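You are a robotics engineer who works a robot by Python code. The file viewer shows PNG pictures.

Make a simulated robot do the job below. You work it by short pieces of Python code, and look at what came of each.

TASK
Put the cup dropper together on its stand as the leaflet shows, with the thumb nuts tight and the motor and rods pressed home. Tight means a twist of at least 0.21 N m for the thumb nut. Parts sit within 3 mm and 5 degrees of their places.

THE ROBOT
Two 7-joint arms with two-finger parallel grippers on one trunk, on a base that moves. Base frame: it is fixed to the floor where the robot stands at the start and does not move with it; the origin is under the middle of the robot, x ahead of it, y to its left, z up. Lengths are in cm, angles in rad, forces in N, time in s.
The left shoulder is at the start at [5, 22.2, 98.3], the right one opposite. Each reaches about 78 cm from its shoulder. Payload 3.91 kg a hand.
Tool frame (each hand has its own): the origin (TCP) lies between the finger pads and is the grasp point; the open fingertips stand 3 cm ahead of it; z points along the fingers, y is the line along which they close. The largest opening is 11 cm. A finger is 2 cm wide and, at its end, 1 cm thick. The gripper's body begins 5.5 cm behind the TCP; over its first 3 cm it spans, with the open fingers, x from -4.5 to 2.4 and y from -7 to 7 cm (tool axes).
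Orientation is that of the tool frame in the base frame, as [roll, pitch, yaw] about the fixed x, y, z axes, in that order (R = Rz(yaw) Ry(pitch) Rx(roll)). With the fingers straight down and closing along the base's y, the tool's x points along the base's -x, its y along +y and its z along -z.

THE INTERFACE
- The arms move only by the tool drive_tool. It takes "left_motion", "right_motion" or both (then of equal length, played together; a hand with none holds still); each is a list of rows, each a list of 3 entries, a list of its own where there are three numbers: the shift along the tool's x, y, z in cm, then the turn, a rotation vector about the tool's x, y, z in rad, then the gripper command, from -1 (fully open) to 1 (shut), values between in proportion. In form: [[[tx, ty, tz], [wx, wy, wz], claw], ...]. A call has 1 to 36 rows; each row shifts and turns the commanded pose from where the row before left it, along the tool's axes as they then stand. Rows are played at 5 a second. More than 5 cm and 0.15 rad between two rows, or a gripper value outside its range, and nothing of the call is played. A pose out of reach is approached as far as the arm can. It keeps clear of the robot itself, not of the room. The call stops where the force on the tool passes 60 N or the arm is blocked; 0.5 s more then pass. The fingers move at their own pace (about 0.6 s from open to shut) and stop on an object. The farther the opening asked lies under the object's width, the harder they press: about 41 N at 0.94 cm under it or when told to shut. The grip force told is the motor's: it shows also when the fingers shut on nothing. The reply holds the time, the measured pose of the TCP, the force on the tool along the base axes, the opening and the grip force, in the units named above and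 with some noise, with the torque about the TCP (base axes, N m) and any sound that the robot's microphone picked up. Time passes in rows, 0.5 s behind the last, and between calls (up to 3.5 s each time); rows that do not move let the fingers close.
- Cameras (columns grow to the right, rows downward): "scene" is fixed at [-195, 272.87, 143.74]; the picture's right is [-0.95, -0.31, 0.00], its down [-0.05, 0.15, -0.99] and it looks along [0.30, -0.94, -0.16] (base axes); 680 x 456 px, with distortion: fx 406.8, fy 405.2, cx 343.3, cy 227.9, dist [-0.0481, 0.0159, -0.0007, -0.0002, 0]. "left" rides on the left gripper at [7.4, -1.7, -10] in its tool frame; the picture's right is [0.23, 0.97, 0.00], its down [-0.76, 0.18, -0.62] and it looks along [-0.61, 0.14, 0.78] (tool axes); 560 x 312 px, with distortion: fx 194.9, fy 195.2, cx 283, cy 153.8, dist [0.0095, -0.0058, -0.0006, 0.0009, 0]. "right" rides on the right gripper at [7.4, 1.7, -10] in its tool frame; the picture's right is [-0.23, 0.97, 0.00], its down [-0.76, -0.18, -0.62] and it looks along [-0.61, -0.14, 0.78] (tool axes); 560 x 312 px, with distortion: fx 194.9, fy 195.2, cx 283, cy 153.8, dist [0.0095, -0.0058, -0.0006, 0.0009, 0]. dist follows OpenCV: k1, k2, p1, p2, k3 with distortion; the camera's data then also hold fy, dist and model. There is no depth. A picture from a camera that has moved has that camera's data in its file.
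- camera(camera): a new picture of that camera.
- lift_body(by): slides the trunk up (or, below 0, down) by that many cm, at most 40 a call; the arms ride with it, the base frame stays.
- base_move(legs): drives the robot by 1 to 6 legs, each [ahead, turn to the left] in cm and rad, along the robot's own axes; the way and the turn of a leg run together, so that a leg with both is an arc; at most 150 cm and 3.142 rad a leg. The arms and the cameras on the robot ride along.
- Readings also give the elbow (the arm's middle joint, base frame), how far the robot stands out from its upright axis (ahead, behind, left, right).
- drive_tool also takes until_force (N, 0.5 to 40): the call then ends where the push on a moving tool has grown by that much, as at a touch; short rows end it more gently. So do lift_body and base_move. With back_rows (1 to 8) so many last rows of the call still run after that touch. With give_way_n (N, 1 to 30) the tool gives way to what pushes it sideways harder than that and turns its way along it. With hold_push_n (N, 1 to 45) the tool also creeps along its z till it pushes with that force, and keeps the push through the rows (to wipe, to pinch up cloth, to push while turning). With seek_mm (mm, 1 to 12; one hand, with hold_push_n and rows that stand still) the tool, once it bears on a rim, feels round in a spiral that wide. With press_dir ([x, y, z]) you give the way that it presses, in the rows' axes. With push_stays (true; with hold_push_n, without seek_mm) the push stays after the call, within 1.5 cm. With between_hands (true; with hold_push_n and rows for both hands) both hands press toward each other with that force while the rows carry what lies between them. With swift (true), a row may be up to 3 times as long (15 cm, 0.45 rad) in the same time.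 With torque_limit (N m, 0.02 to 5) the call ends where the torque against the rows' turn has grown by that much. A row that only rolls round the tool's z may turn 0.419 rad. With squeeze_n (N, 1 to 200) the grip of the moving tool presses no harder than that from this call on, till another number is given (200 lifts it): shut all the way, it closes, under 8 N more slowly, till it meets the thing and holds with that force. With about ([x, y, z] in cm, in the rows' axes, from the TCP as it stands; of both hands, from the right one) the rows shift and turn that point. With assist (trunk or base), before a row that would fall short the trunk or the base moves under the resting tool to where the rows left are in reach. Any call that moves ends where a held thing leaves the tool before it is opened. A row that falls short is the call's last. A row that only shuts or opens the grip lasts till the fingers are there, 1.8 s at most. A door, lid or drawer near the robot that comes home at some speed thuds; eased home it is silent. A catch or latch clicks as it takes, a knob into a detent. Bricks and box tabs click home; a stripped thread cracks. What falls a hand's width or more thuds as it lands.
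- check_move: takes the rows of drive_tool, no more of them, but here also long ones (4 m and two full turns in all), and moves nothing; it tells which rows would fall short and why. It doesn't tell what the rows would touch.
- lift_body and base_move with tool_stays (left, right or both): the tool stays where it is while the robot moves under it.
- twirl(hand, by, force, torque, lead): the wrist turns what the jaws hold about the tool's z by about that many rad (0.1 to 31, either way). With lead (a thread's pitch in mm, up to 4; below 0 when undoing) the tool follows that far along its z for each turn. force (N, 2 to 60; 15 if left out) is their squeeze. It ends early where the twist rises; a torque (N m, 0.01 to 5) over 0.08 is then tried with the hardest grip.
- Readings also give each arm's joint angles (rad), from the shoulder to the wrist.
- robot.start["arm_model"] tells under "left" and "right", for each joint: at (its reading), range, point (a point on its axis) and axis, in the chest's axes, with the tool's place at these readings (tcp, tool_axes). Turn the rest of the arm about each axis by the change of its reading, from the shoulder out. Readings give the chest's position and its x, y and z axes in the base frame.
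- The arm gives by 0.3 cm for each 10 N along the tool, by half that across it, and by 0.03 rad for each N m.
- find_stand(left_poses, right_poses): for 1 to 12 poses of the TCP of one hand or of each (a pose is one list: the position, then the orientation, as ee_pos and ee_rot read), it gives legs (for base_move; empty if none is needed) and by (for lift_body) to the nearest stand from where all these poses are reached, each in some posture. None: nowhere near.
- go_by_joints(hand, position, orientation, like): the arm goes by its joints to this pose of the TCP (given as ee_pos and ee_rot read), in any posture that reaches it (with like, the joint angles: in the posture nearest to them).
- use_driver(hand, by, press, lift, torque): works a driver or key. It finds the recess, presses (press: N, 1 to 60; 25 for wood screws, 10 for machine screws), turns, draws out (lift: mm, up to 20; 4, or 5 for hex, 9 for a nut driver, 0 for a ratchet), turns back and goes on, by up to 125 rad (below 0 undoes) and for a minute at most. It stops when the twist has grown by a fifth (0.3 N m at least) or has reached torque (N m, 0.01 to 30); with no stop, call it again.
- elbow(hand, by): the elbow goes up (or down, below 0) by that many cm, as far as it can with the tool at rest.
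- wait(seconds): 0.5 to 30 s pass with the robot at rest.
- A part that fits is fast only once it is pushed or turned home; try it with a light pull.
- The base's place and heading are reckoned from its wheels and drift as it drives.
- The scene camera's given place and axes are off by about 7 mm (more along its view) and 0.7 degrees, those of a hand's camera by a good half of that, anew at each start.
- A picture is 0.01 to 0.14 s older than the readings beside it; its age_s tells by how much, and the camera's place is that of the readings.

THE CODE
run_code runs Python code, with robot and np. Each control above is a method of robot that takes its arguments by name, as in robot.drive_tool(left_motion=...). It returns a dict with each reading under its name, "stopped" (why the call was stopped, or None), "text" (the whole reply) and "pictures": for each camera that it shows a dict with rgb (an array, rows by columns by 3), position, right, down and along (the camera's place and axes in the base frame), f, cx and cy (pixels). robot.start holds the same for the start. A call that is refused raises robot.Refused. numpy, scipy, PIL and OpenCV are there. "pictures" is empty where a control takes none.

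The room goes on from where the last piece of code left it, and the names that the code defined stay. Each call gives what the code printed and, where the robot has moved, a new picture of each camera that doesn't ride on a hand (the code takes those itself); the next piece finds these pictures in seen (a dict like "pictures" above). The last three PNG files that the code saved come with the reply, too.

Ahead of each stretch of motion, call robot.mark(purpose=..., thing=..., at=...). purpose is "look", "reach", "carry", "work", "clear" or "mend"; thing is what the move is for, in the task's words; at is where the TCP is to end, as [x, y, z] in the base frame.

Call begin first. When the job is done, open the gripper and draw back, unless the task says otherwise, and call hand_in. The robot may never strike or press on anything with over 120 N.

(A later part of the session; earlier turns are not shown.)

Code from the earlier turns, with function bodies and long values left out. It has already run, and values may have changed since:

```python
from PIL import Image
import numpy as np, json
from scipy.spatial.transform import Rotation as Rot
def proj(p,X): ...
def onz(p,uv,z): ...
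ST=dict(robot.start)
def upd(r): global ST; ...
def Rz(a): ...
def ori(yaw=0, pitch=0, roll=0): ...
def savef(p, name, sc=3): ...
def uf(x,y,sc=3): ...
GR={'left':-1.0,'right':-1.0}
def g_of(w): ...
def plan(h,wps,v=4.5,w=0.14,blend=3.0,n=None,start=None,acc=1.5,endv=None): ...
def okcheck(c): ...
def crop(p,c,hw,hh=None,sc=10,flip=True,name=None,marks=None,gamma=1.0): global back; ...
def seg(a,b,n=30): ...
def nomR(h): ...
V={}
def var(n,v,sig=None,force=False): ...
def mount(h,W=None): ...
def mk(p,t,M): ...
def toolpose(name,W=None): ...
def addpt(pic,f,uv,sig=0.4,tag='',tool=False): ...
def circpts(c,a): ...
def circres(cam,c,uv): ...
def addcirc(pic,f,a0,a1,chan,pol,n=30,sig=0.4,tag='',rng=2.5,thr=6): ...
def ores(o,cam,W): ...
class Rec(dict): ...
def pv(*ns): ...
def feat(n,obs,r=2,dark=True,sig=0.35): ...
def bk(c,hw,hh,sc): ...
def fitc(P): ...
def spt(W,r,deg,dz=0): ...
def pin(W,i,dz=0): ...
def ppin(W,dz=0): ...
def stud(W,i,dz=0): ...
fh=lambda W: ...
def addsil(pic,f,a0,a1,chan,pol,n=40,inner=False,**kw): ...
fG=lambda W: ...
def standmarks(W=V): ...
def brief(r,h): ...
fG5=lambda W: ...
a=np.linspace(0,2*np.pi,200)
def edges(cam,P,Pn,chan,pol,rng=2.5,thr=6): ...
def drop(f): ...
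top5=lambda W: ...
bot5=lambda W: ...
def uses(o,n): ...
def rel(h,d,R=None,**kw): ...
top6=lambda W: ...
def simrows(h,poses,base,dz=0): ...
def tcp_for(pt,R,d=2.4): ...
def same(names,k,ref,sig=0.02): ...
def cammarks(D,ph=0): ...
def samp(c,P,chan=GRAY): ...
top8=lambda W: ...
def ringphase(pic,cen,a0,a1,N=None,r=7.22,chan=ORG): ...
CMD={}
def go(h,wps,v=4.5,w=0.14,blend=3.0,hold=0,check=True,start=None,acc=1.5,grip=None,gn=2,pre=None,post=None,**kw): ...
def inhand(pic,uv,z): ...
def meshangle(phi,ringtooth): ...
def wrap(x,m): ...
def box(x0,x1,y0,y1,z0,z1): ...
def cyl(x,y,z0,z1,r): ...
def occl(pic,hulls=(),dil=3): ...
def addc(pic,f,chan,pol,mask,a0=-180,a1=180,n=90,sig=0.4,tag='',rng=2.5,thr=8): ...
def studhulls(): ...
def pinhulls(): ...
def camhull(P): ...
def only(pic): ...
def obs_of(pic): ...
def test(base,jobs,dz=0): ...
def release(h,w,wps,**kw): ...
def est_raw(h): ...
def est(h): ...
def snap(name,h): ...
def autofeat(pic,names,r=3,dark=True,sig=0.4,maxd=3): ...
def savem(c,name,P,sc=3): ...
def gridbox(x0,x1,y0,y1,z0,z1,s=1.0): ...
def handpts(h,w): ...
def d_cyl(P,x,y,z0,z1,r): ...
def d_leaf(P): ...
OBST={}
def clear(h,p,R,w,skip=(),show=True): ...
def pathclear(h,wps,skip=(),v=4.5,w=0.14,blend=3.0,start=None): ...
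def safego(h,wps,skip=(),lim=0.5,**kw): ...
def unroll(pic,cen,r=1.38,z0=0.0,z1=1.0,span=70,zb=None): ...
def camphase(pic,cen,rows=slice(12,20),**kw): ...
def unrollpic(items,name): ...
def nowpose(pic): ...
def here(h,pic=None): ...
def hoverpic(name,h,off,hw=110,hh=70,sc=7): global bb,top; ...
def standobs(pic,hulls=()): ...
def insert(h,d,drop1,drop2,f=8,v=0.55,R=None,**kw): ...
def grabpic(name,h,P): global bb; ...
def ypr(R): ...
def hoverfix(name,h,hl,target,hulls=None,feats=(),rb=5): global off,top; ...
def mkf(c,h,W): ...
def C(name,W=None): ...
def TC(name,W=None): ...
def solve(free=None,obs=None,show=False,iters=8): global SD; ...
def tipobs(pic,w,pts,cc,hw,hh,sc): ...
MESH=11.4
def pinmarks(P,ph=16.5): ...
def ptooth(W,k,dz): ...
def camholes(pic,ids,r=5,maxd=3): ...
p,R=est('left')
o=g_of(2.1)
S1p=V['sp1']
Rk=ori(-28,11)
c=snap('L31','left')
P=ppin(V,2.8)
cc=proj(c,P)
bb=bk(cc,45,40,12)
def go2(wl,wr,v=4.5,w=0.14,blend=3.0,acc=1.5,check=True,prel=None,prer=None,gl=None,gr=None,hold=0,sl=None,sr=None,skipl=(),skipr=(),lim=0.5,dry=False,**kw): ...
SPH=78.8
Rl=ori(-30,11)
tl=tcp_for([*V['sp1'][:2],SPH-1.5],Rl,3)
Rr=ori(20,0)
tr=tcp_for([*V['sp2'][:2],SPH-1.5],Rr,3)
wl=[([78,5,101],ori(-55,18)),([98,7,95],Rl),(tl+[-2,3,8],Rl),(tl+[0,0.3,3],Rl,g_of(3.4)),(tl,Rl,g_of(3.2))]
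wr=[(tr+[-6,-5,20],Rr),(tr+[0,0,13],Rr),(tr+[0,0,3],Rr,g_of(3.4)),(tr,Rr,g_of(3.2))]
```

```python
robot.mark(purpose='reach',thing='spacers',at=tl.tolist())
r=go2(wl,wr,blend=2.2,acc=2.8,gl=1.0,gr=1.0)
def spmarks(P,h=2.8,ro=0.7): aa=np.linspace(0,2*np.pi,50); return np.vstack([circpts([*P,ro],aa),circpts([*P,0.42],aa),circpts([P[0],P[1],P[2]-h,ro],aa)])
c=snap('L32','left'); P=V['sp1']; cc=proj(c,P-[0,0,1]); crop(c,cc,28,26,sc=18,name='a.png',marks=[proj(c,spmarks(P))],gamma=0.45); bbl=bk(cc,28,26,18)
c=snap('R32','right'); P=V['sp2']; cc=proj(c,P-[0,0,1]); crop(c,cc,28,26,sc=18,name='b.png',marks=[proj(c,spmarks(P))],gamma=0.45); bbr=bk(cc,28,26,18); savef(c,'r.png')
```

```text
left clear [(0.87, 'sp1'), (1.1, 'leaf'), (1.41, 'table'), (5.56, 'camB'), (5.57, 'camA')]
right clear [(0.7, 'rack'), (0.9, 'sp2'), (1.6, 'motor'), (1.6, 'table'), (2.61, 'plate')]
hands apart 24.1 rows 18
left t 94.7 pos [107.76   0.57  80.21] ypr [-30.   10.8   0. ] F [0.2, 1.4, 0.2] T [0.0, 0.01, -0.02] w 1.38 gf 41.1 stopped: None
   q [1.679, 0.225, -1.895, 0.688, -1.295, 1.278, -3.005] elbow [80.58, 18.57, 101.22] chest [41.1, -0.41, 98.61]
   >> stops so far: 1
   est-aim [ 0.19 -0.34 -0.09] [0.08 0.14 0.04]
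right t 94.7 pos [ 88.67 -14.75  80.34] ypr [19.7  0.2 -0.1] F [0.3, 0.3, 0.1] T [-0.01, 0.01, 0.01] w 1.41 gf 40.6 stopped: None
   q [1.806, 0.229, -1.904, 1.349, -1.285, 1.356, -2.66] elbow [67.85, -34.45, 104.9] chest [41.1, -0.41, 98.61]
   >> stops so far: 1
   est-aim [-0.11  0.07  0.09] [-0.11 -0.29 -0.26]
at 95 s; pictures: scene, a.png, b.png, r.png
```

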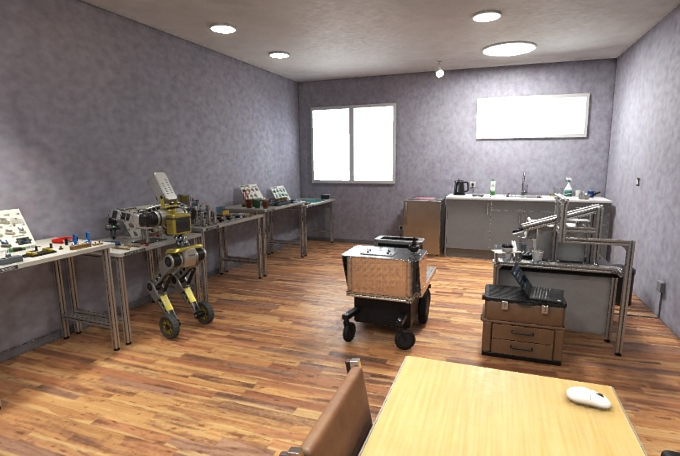

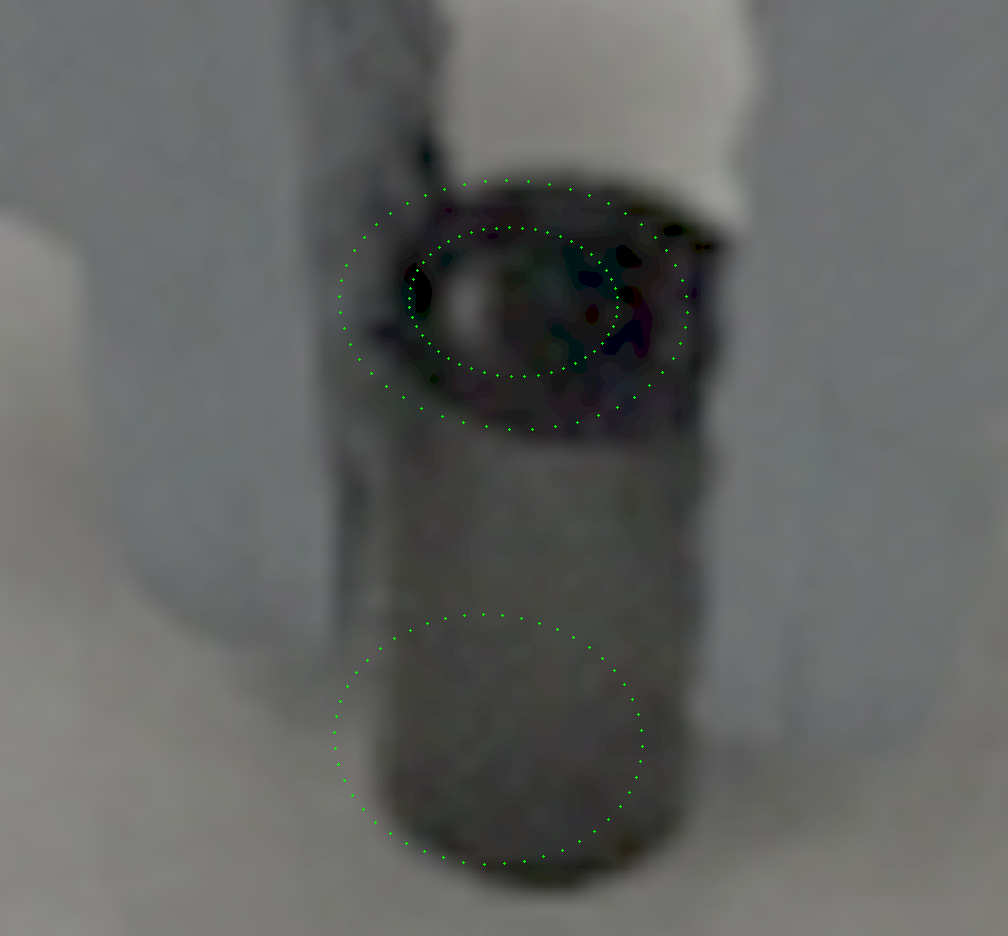

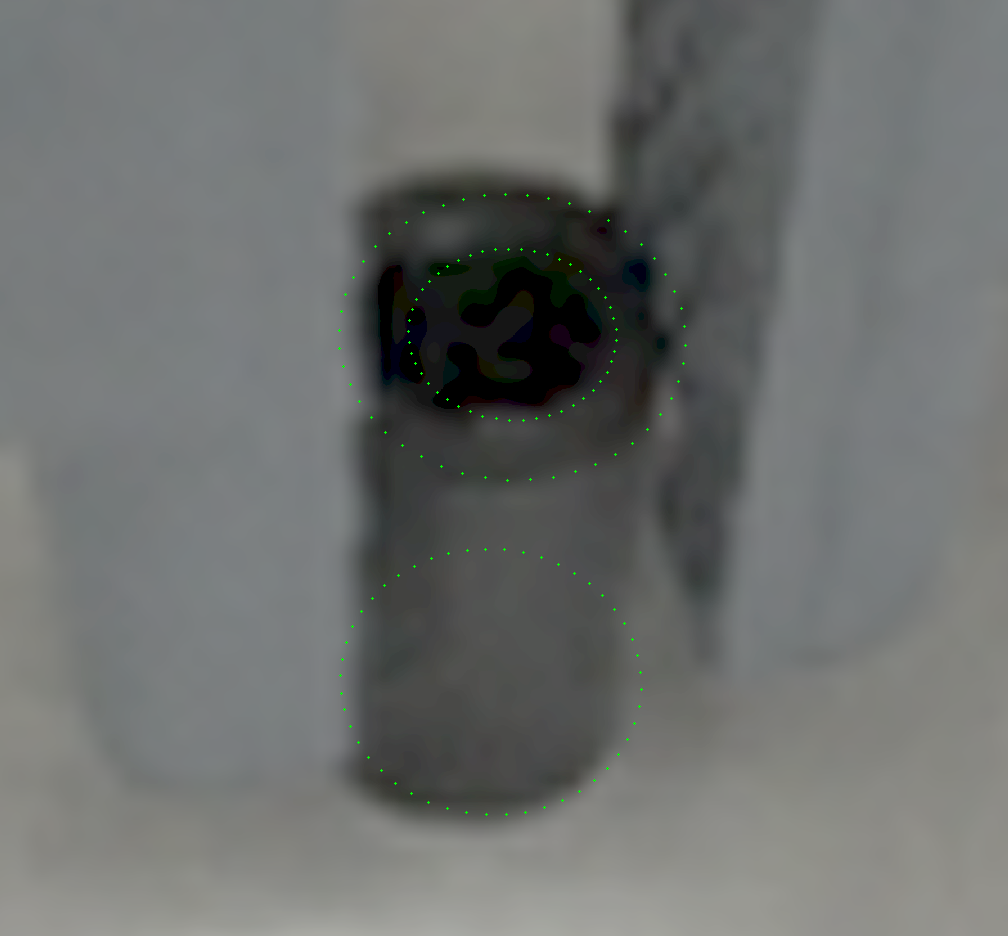

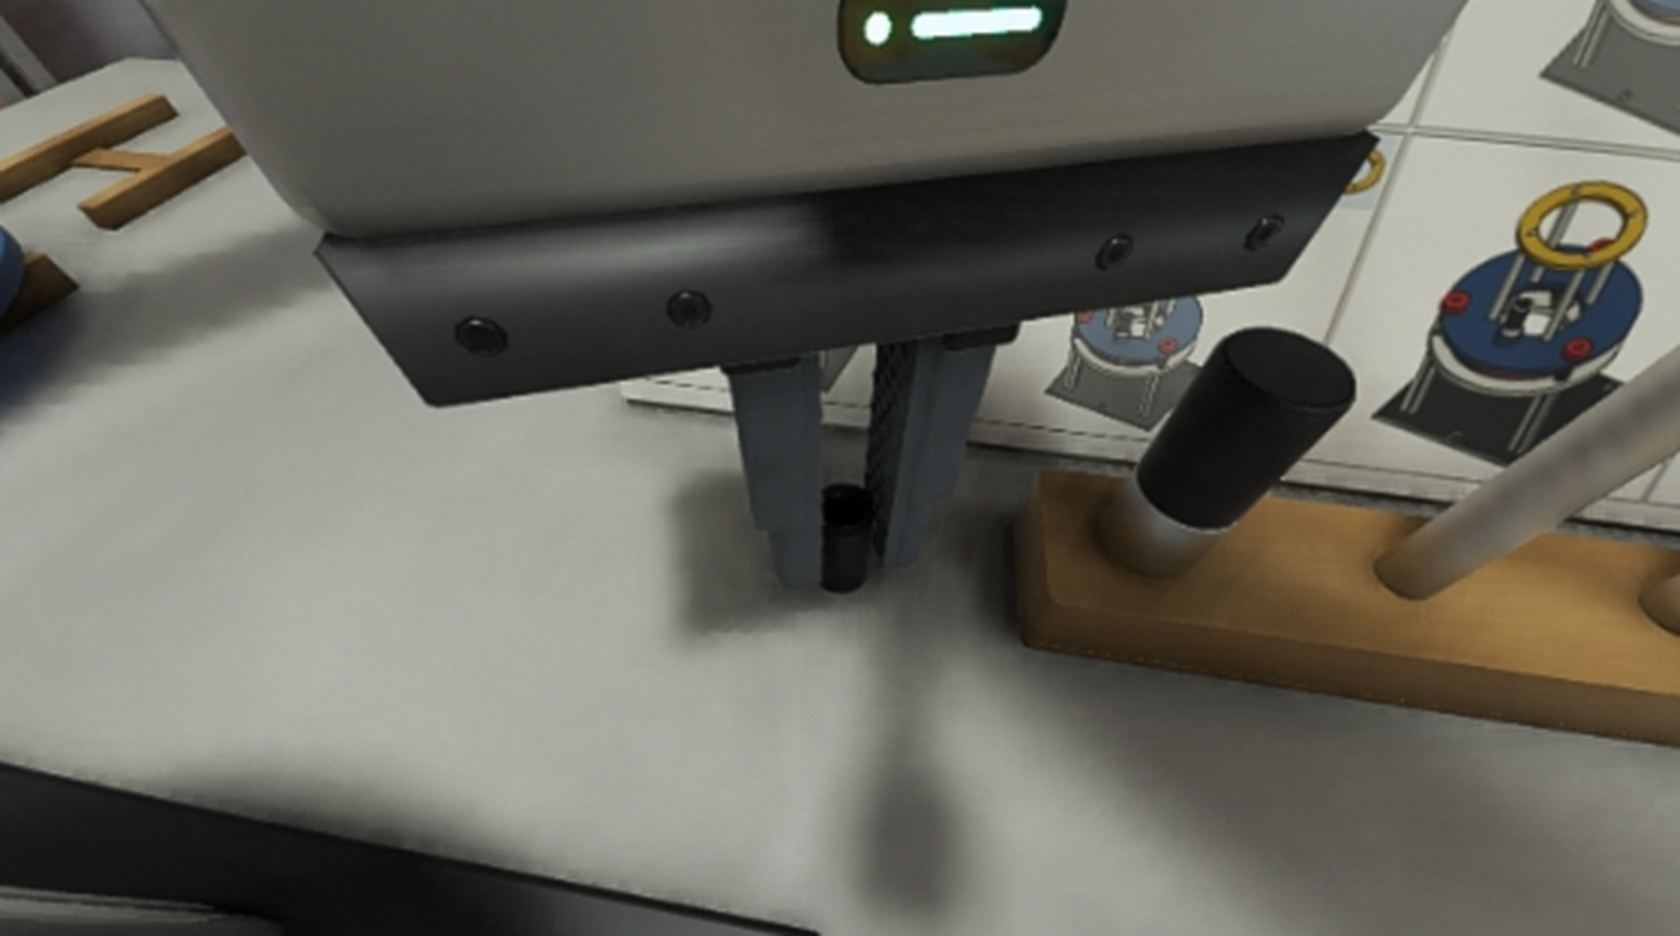

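```python
def simtest(h,base,dz,name,poses):
    c=robot.check_move(**{h+'_motion':simrows(h,poses,base,dz)})
    return name+(':ok' if okcheck(c) else ':X '+c['text'][28:135].replace('\n',' '))
def T(x,y,z,yaw=0,tilt=0): return (np.array([x,y,z],float),ori(yaw,tilt))
Sx,Sy,Sz=V['S'][:3]; s0,s1,s2=[stud(V,i) for i in range(3)]
def alltests(base,dz):
    out=[]; L0_=[T(80,15,105,0)]; R0_=[T(80,-20,105,0)]
    out.append(simtest('left',base,dz,'sp->1',L0_+[T(s1[0],s1[1],102,0,11),T(s1[0],s1[1],94,0,11)]))
    out.append(simtest('left',base,dz,'lid135',L0_+[T(84.3,30.6,88,45),T(84.3,30.6,80.5,45),T(84.3,30.6,100,45),T(Sx-5.4,Sy+5.4,101,45),T(Sx-5.4,Sy+5.4,95,45)]))
    out.append(simtest('left',base,dz,'lid90',L0_+[T(89.7,32.9,88,0),T(89.7,32.9,80.5,0),T(85,30.6,100,0),T(Sx,Sy+7.7,101,0),T(Sx,Sy+7.7,95,0)]))
    out.append(simtest('left',base,dz,'nutA',L0_+[T(58,13.4,100,-20),T(58,13.4,79.4,-20),T(58,13.4,100,-20),T(s1[0],s1[1],101,0),T(s1[0],s1[1],96.5,0),T(s1[0],s1[1],96.5,90),T(s1[0],s1[1],96.5,-40)]))
    out.append(simtest('left',base,dz,'nutB',L0_+[T(65.4,11.3,100,-70),T(65.4,11.3,79.4,-70),T(65.4,11.3,100,-70),T(s0[0],s0[1],101,0),T(s0[0],s0[1],96.5,0)]))
    out.append(simtest('right',base,dz,'sp->0,2',R0_+[T(s0[0],s0[1],102,0),T(s0[0],s0[1],94,0),T(81,-35,100),T(81,-35,80),T(81,-35,100),T(s2[0],s2[1],102,0),T(s2[0],s2[1],94,0),T(s2[0],s2[1],96.5,-90)]))
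    out.append(simtest('right',base,dz,'motor',R0_+[T(88.9,-22,84.5,20),T(88.9,-22,100,20),T(Sx-6,Sy,106,0),T(Sx-6,Sy,99,0)]))
    out.append(simtest('right',base,dz,'rod3',R0_+[T(87.7,-46,100,0),T(87.7,-46,91,0),T(87.7,-46,100,0),T(Sx-3.7,Sy+3.7,112,0),T(Sx-3.7,Sy+3.7,106,0),T(Sx+3.7,Sy+3.7,112,0),T(Sx-3.7,Sy-3.7,112,0)]))
    out.append(simtest('right',base,dz,'yel',R0_+[T(68,-42.5,79.2,0),T(68,-42.5,112,0),T(Sx,Sy-5.3,113,0),T(Sx,Sy-5.3,108,0)]))
    return out
for base,dz in(((33,0,13),0),((33,0,13),8),((32,0,8),8)):
    print(base,dz); [print('    ',o) for o in alltests(base,dz)]
```

```text
(33, 0, 13) 0
     sp->1:ok
     lid135:ok
     lid90:X row 2, 3 (row 2: joint 7 at its end (1 is at the shoulder); short by 1.0 cm and 0.017 rad; another posture 
     nutA:ok
     nutB:X row 5, 6 (row 5: the arm would meet the other arm; short by 6.3 cm and 0.367 rad; no clear posture reaches 
     sp->0,2:ok
     motor:ok
     rod3:X  row 2, 3, 4 (row 2: joint 6, 7 at its end (1 is at the shoulder); short by 5.0 cm and 0.0 rad; another pos
     yel:X  row 3 (row 3: joint 6, 7 at its end (1 is at the shoulder); short by 1.3 cm and 0.0 rad; another posture o
(33, 0, 13) 8
     sp->1:X row 1, 2, 3 (row 1: the arm would meet the other arm; short by 4.1 cm and 0.035 rad; another posture of the
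     lid135:X row 1 (row 1: the arm would meet the other arm; short by 4.1 cm and 0.035 rad; another posture of the arm r
     lid90:X row 1, 2, 3 (row 1: the arm would meet the other arm; short by 4.1 cm and 0.035 rad; another posture of the
     nutA:X row 1, 2, 3, 4, 5, 6, 7, 8 (row 1: the arm would meet the other arm; short by 4.1 cm and 0.035 rad; another
     nutB:X row 1, 2, 3, 4, 5, 6 (row 1: the arm would meet the other arm; short by 4.1 cm and 0.035 rad; the last pose
     sp->0,2:ok
     motor:ok
     rod3:X  row 2, 3, 4 (row 2: joint 7 at its end (1 is at the shoulder); short by 3.2 cm and 0.0 rad; another postur
     yel:ok
(32, 0, 8) 8
     sp->1:ok
     lid135:ok
     lid90:ok
     nutA:ok
     nutB:X row 5, 6 (row 5: the arm would meet the other arm; short by 9.8 cm and 0.559 rad; the last pose is in reach
     sp->0,2:ok
     motor:ok
     rod3:X  row 2, 3, 4 (row 2: joint 7 at its end (1 is at the shoulder); short by 4.3 cm and 0.0 rad; another postur
     yel:ok
at 95 s; pictures: scene
```

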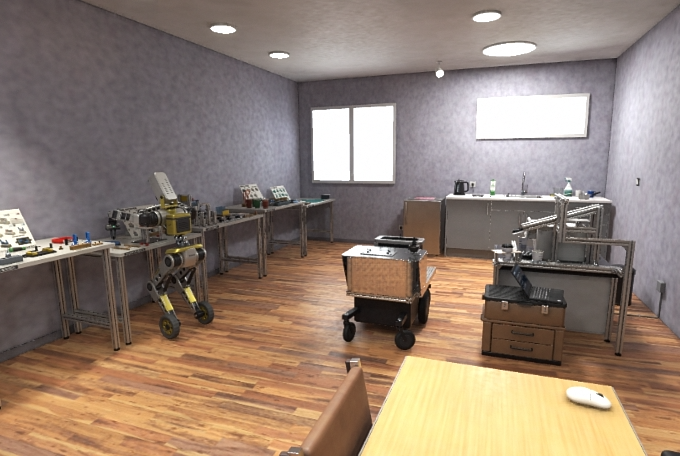

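```python
hlL=bbl(548,305); offL,RgL=inhand('L32',hlL,SPH+0.1); hlR=bbr(497,328); offR,RgR=inhand('R32',hlR,SPH+0.1); print(offL,offR,ypr(RgL),ypr(RgR))
del OBST['sp1'],OBST['sp2']
pl_,Rl_=here('left'); pr_,Rr_=here('right')
robot.mark(purpose='carry',thing='spacers',at=[83,0,103])
wl=[(pl_+[-0.3,0.5,3.5],Rl_),(pl_+[-4,4,10],Rl_),([95,4,98],ori(-28,ypr(RgL)[1])),([84,0,103],ori(-26,ypr(RgL)[1]))]
wr=[(pr_+[0,0,6],Rr_),(pr_+[-1,0,19],Rr_),([78,-31,103],ori(-20,0))]
r=go2(wl,wr,blend=2.2,acc=1.5,skipr=('rack',))
x0,y0,h0=ST['robot x, y, heading']
r=upd(robot.base_move(legs=[[-8,0.455]])); brief(r,'left'); brief(r,'right'); print(r['robot x, y, heading'])
STAND=3; var('st3',V['st2'],[.5,.5,.01]); CMD={}
c=snap('L33','left'); c2=snap('R33','right')
P=np.array([V[n] for n in ['lh0','lh1','lh2','yh0','yh1','yh2','yh3','nutB','nutC','sp3','motor']]+[pin(V,i,2.8) for i in range(5)])
savem(c,'l.png',P); savem(c2,'r.png',P)
```

```text
[0.09836731 0.03348889 1.26067482] [-0.0365331  -0.02543823  1.48661238] (np.float64(-29.962709054278996), np.float64(10.840299104545812), np.float64(-0.0038192811345865944)) (np.float64(19.740475303248772), np.float64(0.23761711943115396), np.float64(-0.20751144930545298))
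left clear [(0.87, 'leaf'), (1.8, 'table'), (6.97, 'stud0'), (10.01, 'camE'), (10.73, 'plate')]
right clear [(2.09, 'table'), (2.1, 'motor'), (2.23, 'plate'), (3.56, 'leaf'), (5.24, 'rod0')]
hands apart 24.0 rows 11
left t 97.3 pos [ 83.98   0.23 103.  ] ypr [-25.9  11.1   0. ] F [-0.1, 0.0, 0.3] T [-0.01, -0.01, 0.0] w 1.38 gf 41.1 stopped: None
   q [2.347, 0.539, -1.789, 1.691, -1.045, 1.573, -2.258] elbow [72.7, 29.06, 116.88] chest [41.21, -0.22, 98.54]
   >> stops so far: 1
   est-aim [-0.04  0.25  0.02] [-0.05 -0.22  0.05]
right t 97.3 pos [ 78.   -31.03 102.84] ypr [-19.8  -0.1   0.1] F [-0.1, -0.3, 0.4] T [0.02, 0.02, 0.04] w 1.41 gf 41.0 stopped: None
   q [2.314, 0.737, -1.85, 1.56, -1.028, 1.813, -2.204] elbow [53.8, -44.76, 114.0] chest [41.21, -0.22, 98.54]
   >> stops so far: 1
   est-aim [ 0.01 -0.04 -0.14] [0.13 0.05 0.11]
left t 99.3 pos [ 71.16  19.13 103.05] ypr [ 0.3 11.1 -0. ] F [0.1, 0.2, -0.2] T [0.0, 0.01, -0.01] w 1.38 gf 40.7 stopped: None
   q [2.347, 0.538, -1.787, 1.689, -1.045, 1.573, -2.258] elbow [48.25, 40.29, 116.93] chest [33.09, -0.19, 98.65]
   >> stops so far: 1
right t 99.3 pos [ 79.91 -11.47 102.94] ypr [ 6.5 -0.1  0. ] F [-1.4, -0.7, -0.7] T [0.0, -0.01, 0.02] w 1.41 gf 41.1 stopped: None
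   q [2.314, 0.733, -1.847, 1.557, -1.028, 1.815, -2.208] elbow [64.65, -34.64, 113.96] chest [33.09, -0.19, 98.65]
   >> stops so far: 1
[33.01, -0.3, 0.233]
at 99 s; pictures: scene, l.png, r.png
```

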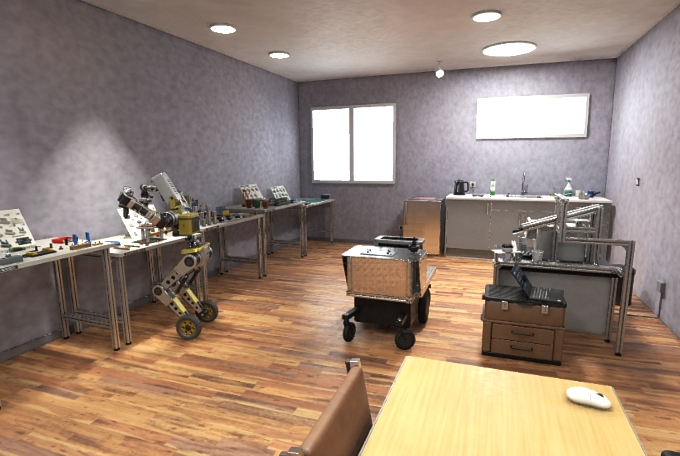

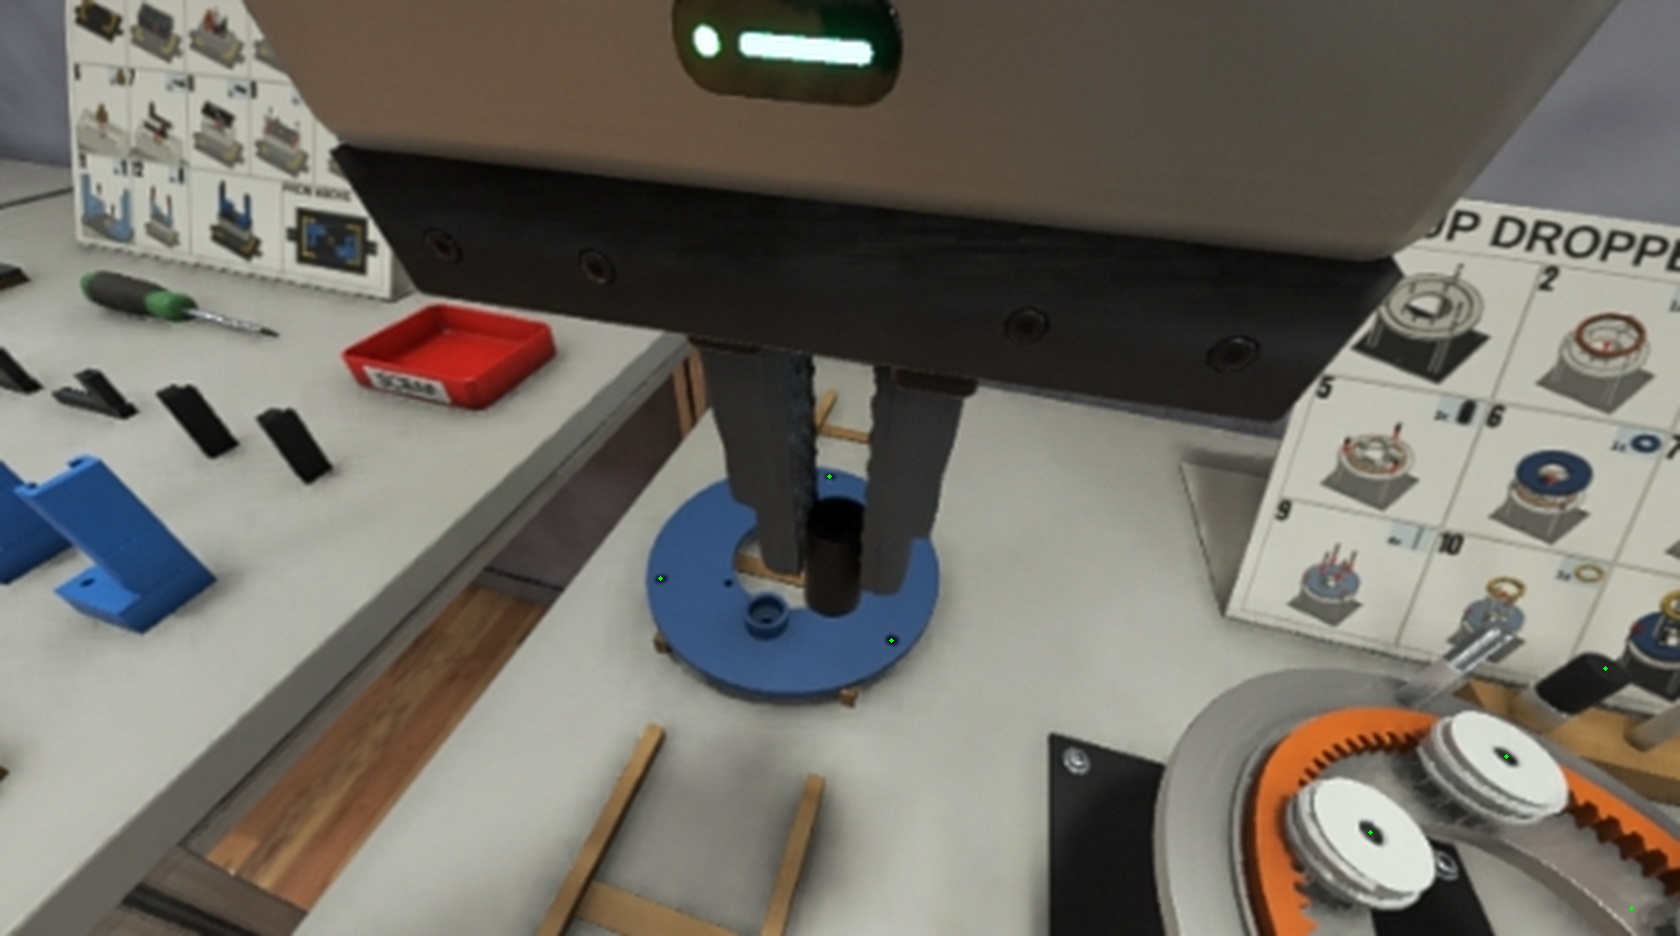

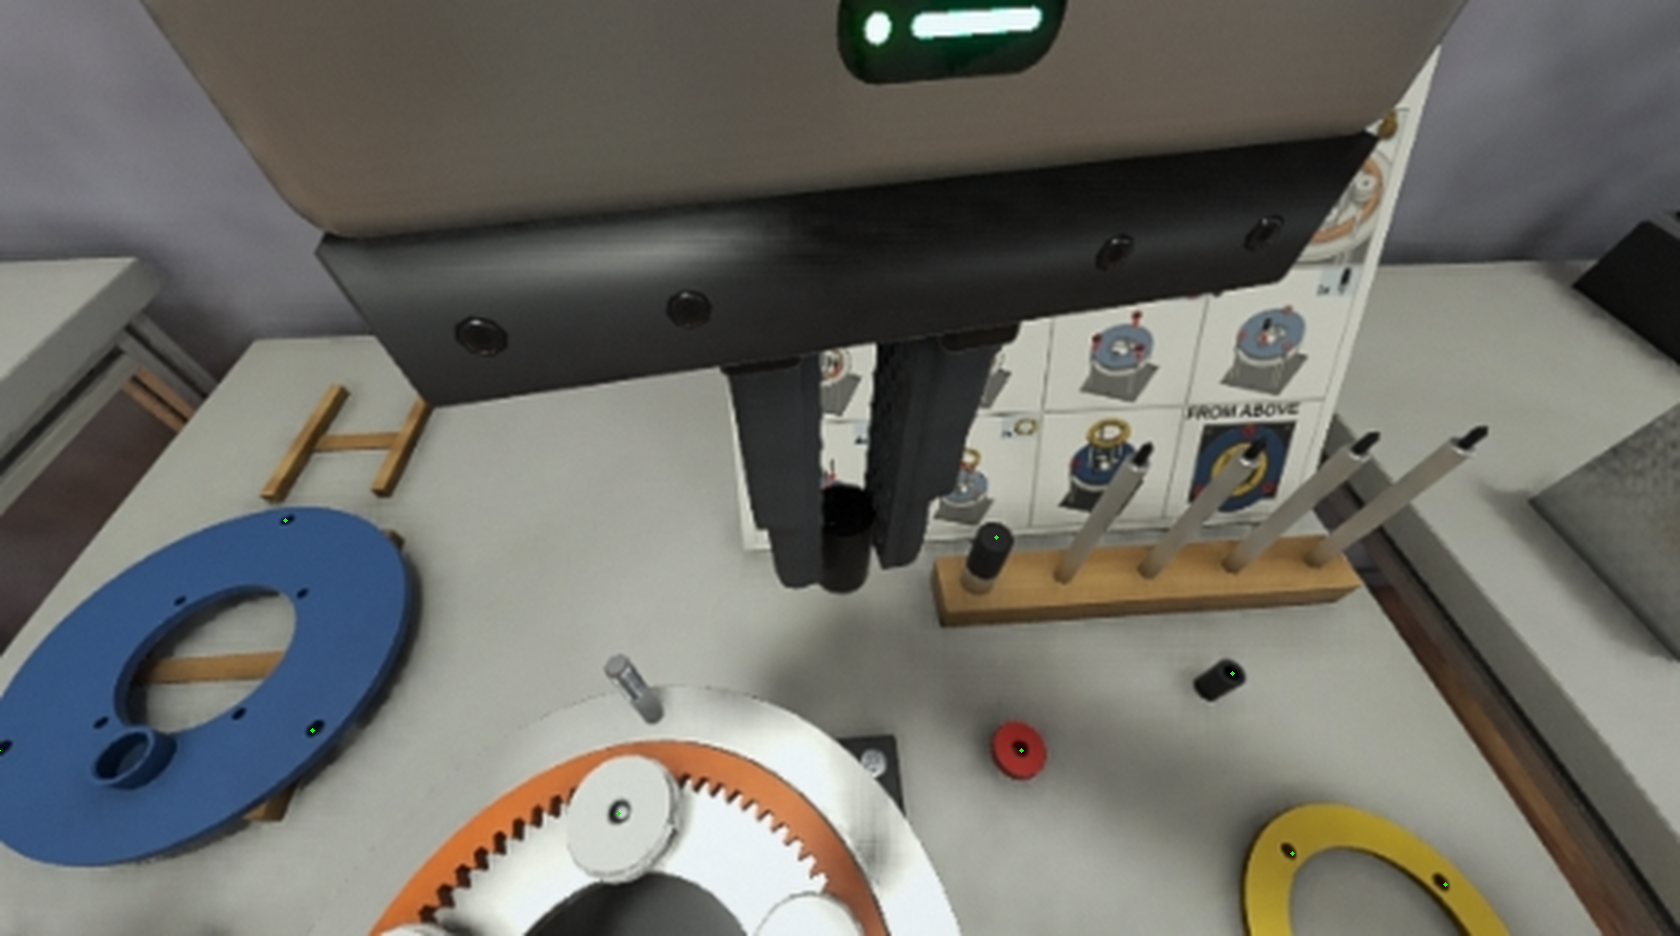

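```python
autofeat('L33',['lh0','lh1','lr0']); camholes('L33',[0,1]); standobs('L33')
autofeat('R33',['lh1','lh2','lr0','lr1','lr2','lr3','yh2','yh3','nutC'],r=4); standobs('R33'); feat('sp3',[('R33',uf(1232,672))],r=0); feat('motor',[('R33',uf(995,537)),('R32',uf(1290,370))],r=0)
addpt('R33',lambda W:stud(W,0,W['hstud'][0]),uf(616,664),0.6,'studtop0')
feat('rodtop0',[('R33',uf(1149,446))],r=0)
feat('rodtop1',[('R33',uf(1260,441)),('L10',uf(1555,339))],r=0); feat('rodtop2',[('R33',uf(1375,436)),('L10',uf(1675,359))],r=0); feat('rodtop3',[('R33',uf(1483,431)),('R3',uf(1166,300))],r=0)
feat('rodbase0',[('R33',uf(1065,574)),('R32',uf(1406,579))],r=0); feat('rodbase1',[('R33',uf(1149,570))],r=0)
solve(show=1.3); pv('st3','S','sp3','motor','rodtop0','rodtop1','rodtop2','rodtop3','rodbase0','rodbase1','nutC','cam_right','cam_left')
def heldmarks(off,Rg,f):  # marks of an upright part, in the tool frame
    return (f(np.zeros(3)))@Rg+off
ims=[]
for n,of,Rg_ in(('L33',offL,RgL),('R33',offR,RgR)):
    tc=TC(n); P=heldmarks(of,Rg_,lambda P:spmarks(P,2.9)); cc=proj(tc,P.mean(0)); ims.append(crop(tc,cc,20,26,sc=18,marks=[proj(tc,P)],gamma=0.5))
Image.fromarray(np.hstack(ims)).save('a.png')
```

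```text
lh0 [-0.4 -0.1]   lh1 [-0.2 -0.1]   lr0 [-0.4 -0.1]
  cam 0 [ 0.  -0.2]  cam 1 [-0.4  0. ]
edges 9 19 7
   lh1 [-0.7  0.6]   lh2 [-0.6  0. ]   lr0 [-1.1  0.6]   lr1 [-0.9  0.3]   lr2 [-0.7  0.3]   yh2 [1.6 0.8]   yh3 [1.2 0.8]   nutC [0.2 0.7]
edges 12 30 0
   R3 rodtop3 2 rms 2.19 [-0.1  3.1]
   R32 rodbase0 2 rms 2.06 [-2.9  0.4]
st3 [-0.0491  0.0212  0.    ] +- [0.0456 0.0464 0.0013]
S [ 6.979e+01 -3.830e+00  8.940e+01 -5.000e-02] +- [0.03 0.03 0.06 0.  ]
sp3 [ 81.27 -35.59  78.66] +- [0.11 0.14 0.2 ]
motor [ 88.87 -22.14  84.05] +- [0.07 0.07 0.08]
rodtop0 [ 88.63 -28.    91.66] +- [0.21 0.22 0.17]
rodtop1 [ 88.38 -33.74  91.61] +- [0.24 0.28 0.2 ]
rodtop2 [ 88.25 -39.64  91.41] +- [0.25 0.35 0.21]
rodtop3 [ 87.53 -44.9   91.86] +- [0.19 0.28 0.23]
rodbase0 [ 88.67 -28.13  78.57] +- [0.13 0.15 0.19]
rodbase1 [ 88.3  -33.75  78.89] +- [0.17 0.24 0.23]
nutC [ 78.9  -22.14  77.52] +- [0.08 0.06 0.16]
cam_right [ 0.372   0.5891 -0.1019  0.0071  0.005   0.0031] +- [0.0393 0.033  0.0673 0.001  0.001  0.001 ]
cam_left [ 4.766e-01  8.500e-02 -3.022e-01 -3.800e-03  4.000e-04  1.000e-03] +- [0.0304 0.0255 0.0578 0.0007 0.0008 0.0008]
at 99 s; pictures: a.png
```

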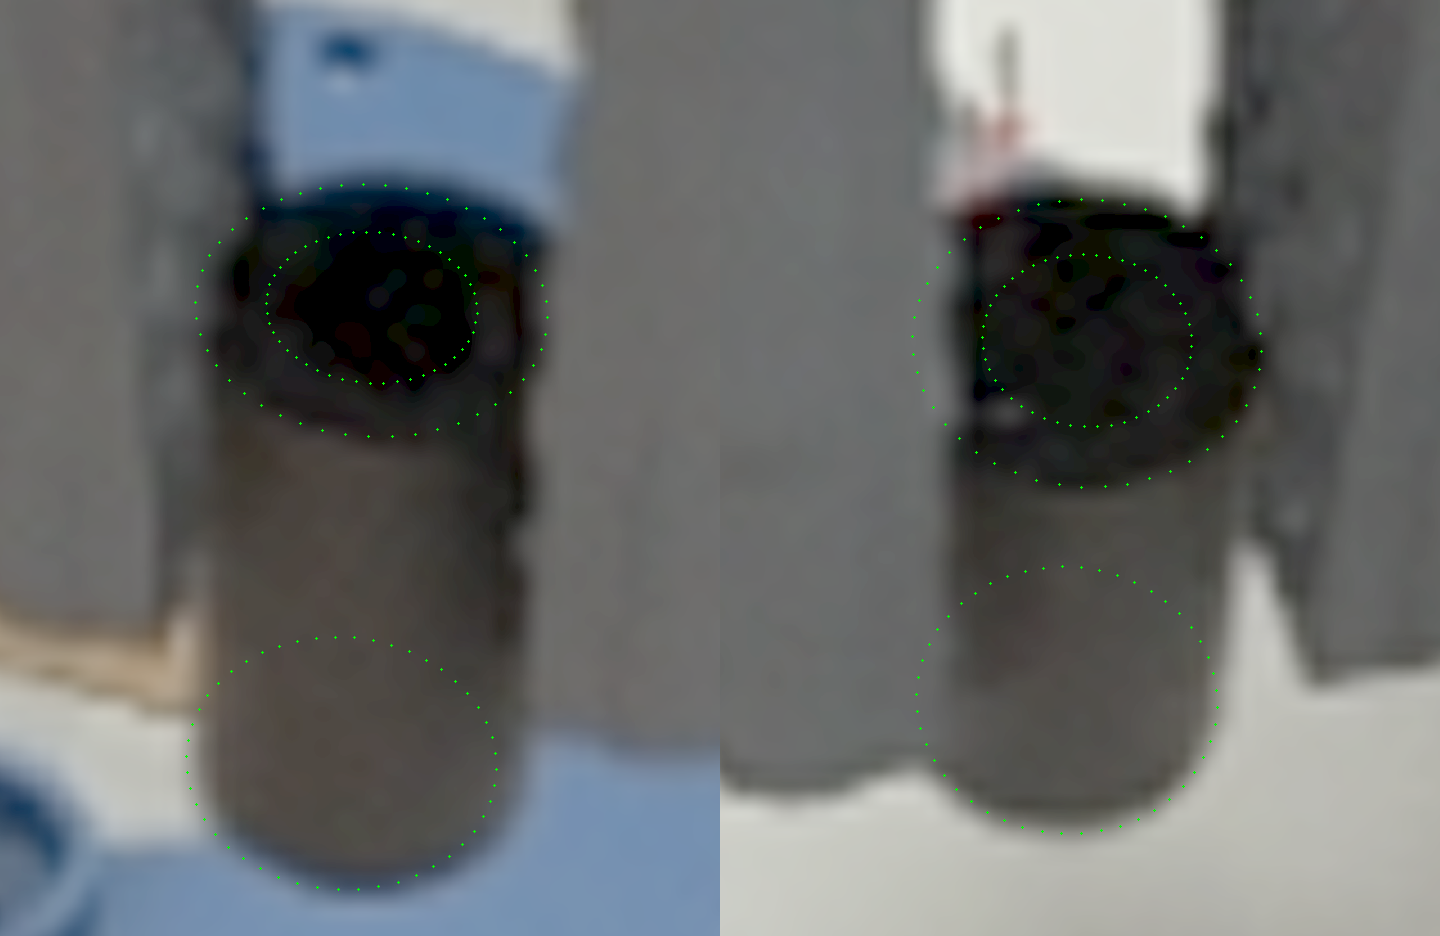

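```python
SL=2.95
botR=offR+RgR.T@np.array([0,0,-SL]); botL=offL+RgL.T@np.array([0,0,-SL])+[0.02,-0.095,0]
Rp=ori(6,ypr(RgR)[1]); hov=stud(V,0,5.3+0.7)-Rp@botR; seat=stud(V,0)-Rp@botR; print(clear('right',seat,Rp,2.4))
robot.mark(purpose='carry',thing='spacer',at=seat.tolist())
r=safego('right',[(hov+[0,-0.5,2],Rp),(hov,Rp)],v=3,blend=1.5,acc=2,hold=1)
def sphover(name,h,bot,i,Rg):
    global bb,B_
    c=snap(name,h); pt,Rt=toolpose(name); B_=pt+Rt@bot
    standobs(name,[cyl(B_[0],B_[1],B_[2],B_[2]+3,0.75),camhull(ppin(V,2.8))]); camholes(name,range(5)); autofeat(name,['lh0','lh1','lh2','lr0','lr1','lr2','lr3','yh0','yh1','yh2','yh3','nutA','nutB','nutC'],r=4,maxd=2); solve()
    c=C(name); pt,Rt=toolpose(name); B_=pt+Rt@bot; cc=proj(c,B_-[0,0,1.5]); s=stud(V,i); aa=np.linspace(0,2*np.pi,24)
    crop(c,cc,50,45,sc=11,name='a.png',marks=[proj(c,spmarks(B_+[0,0,SL],SL)),(proj(c,np.vstack([circpts([*s,.4],aa),circpts([s[0],s[1],s[2]+5.3,.4],aa),circpts([s[0],s[1],s[2]+2.8,.4],aa)])),(0,255,255))],gamma=0.7); bb=bk(cc,50,45,11)
    print('need',np.round((s-B_)[:2],2),'over stud',round(B_[2]-s[2]-5.3,2),'pose-cmd',np.round(pt-CMD[h][0],2) if CMD.get(h) else None,np.round(ypr(Rt),1)); return s-B_
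d=sphover('R34','right',botR,0,RgR); c=snap('L34','left'); s=stud(V,0)
crop(c,proj(c,s+[0,0,5.5]),40,35,sc=12,name='b.png',marks=[proj(c,spmarks(B_+[0,0,SL],SL)),(proj(c,seg(s,s+[0,0,5.3],12)),(0,255,255))],gamma=0.7);
```

```text
[(0.77, 'stud0'), (0.85, 'camE'), (1.43, 'plate'), (5.09, 'camB')]
clear [(2.09, 'stud0'), (4.72, 'camE'), (7.43, 'plate'), (7.99, 'camB'), (8.42, 'camC')]
right t 100.7 pos [79.33 -4.19 99.74] ypr [6.  0.5 0.1] F [0.6, 0.1, 0.1] T [0.03, 0.02, -0.01] w 1.41 gf 40.9 stopped: None
   q [2.243, 0.569, -1.847, 1.555, -1.021, 1.684, -2.073] elbow [66.59, -29.97, 114.15] chest [33.07, -0.21, 98.6]
   >> stops so far: 1
   est-aim [-0.16  0.14 -0.02] [ 0.13 -0.15  0.06]
edges 18 25 0
  cam 0 [ 1.9 -1.2]  cam 4 [ 1.2 -1.8]
   lh0 [ 0.7 -0.2]   lh1 [ 0.9 -0.3]   lh2 [ 0.6 -0.3]   lr0 [ 1.  -0.3]   lr1 [ 0.7 -0.5]   lr2 [ 0.6 -0.2]   yh3 [ 1.  -0.8]   nutC [ 0.9 -0.9]
need [ 0.1  -0.04] over stud 0.72 pose-cmd [-0.11  0.03  0.01] [6.1 0.4 0.1]
at 101 s; pictures: scene, a.png, b.png
```

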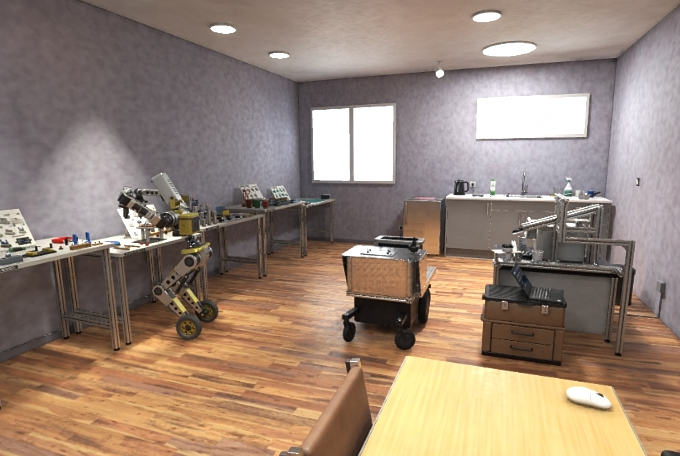

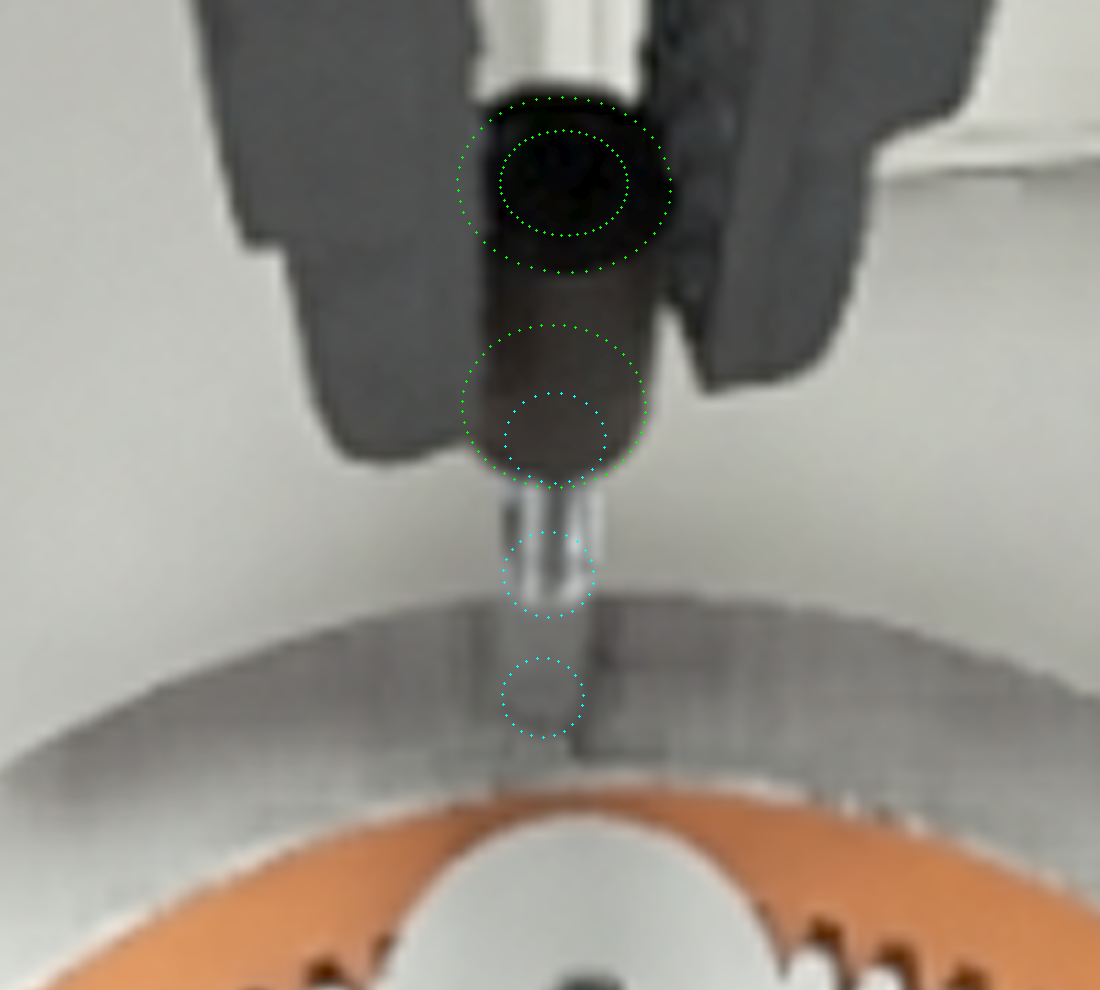

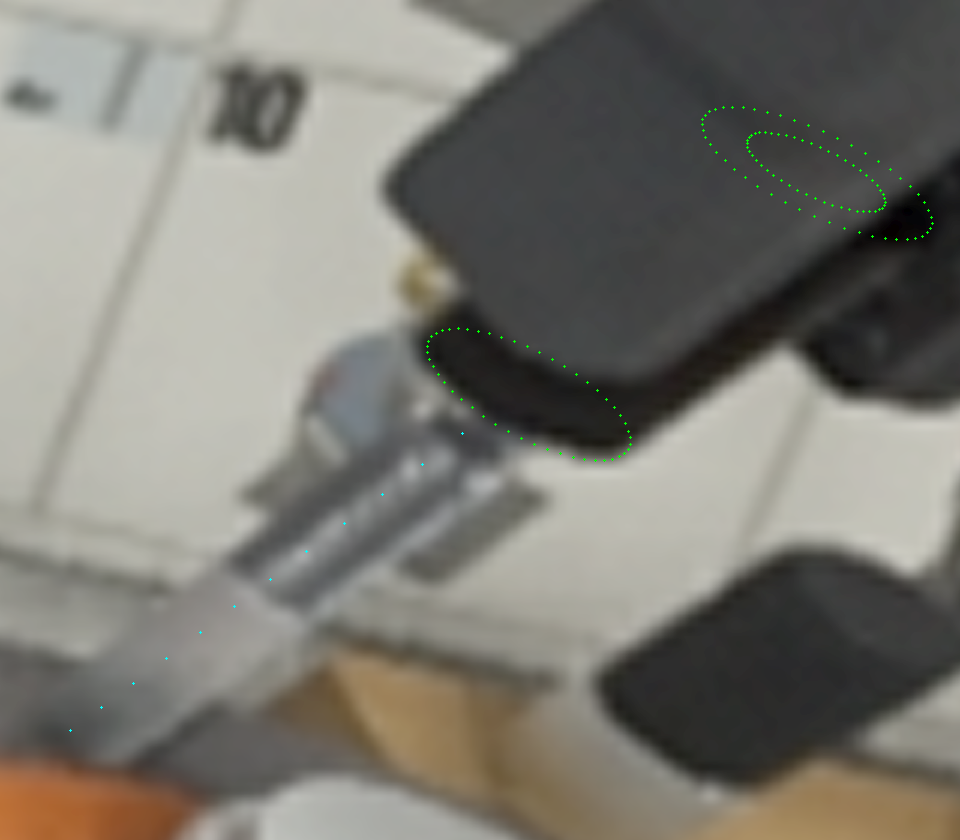

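```python
r=insert('right',[0.07,-0.03],0.5,-d[2]+0.35,v=0.6)
pt,Rt=est('right'); print('bottom above plate',(pt+Rt@botR)-stud(V,0))
c=snap('L35','left'); crop(c,proj(c,stud(V,0,3)),50,40,sc=11,name='b.png',gamma=0.7);
```

```text
right t 104.3 pos [79.27 -4.28 93.84] ypr [6.1 0.6 0.1] F [0.6, 0.8, 0.0] T [-0.03, -0.03, 0.01] w 1.39 gf 41.1 stopped: stopped in row 12 (right hand): the force on the tool changed by as much as was asked; the commanded pose now lies on the row's line, as far along as the tool got
   q [2.149, 0.614, -1.874, 1.679, -1.114, 1.564, -2.021] elbow [67.87, -31.0, 112.36] chest [32.99, -0.29, 98.54]
   >> stops so far: 1
   >> stopped in row 12 (right hand): the force on the tool changed by as much as was asked; the commanded pose now lies on the row's line, as far along as the tool got
   est-aim [-0.12 -0.12  0.44] [ 0.09 -0.23  0.06]
bottom above plate [-0.16645815 -0.03699911  0.04969249]
at 104 s; pictures: scene, b.png
```

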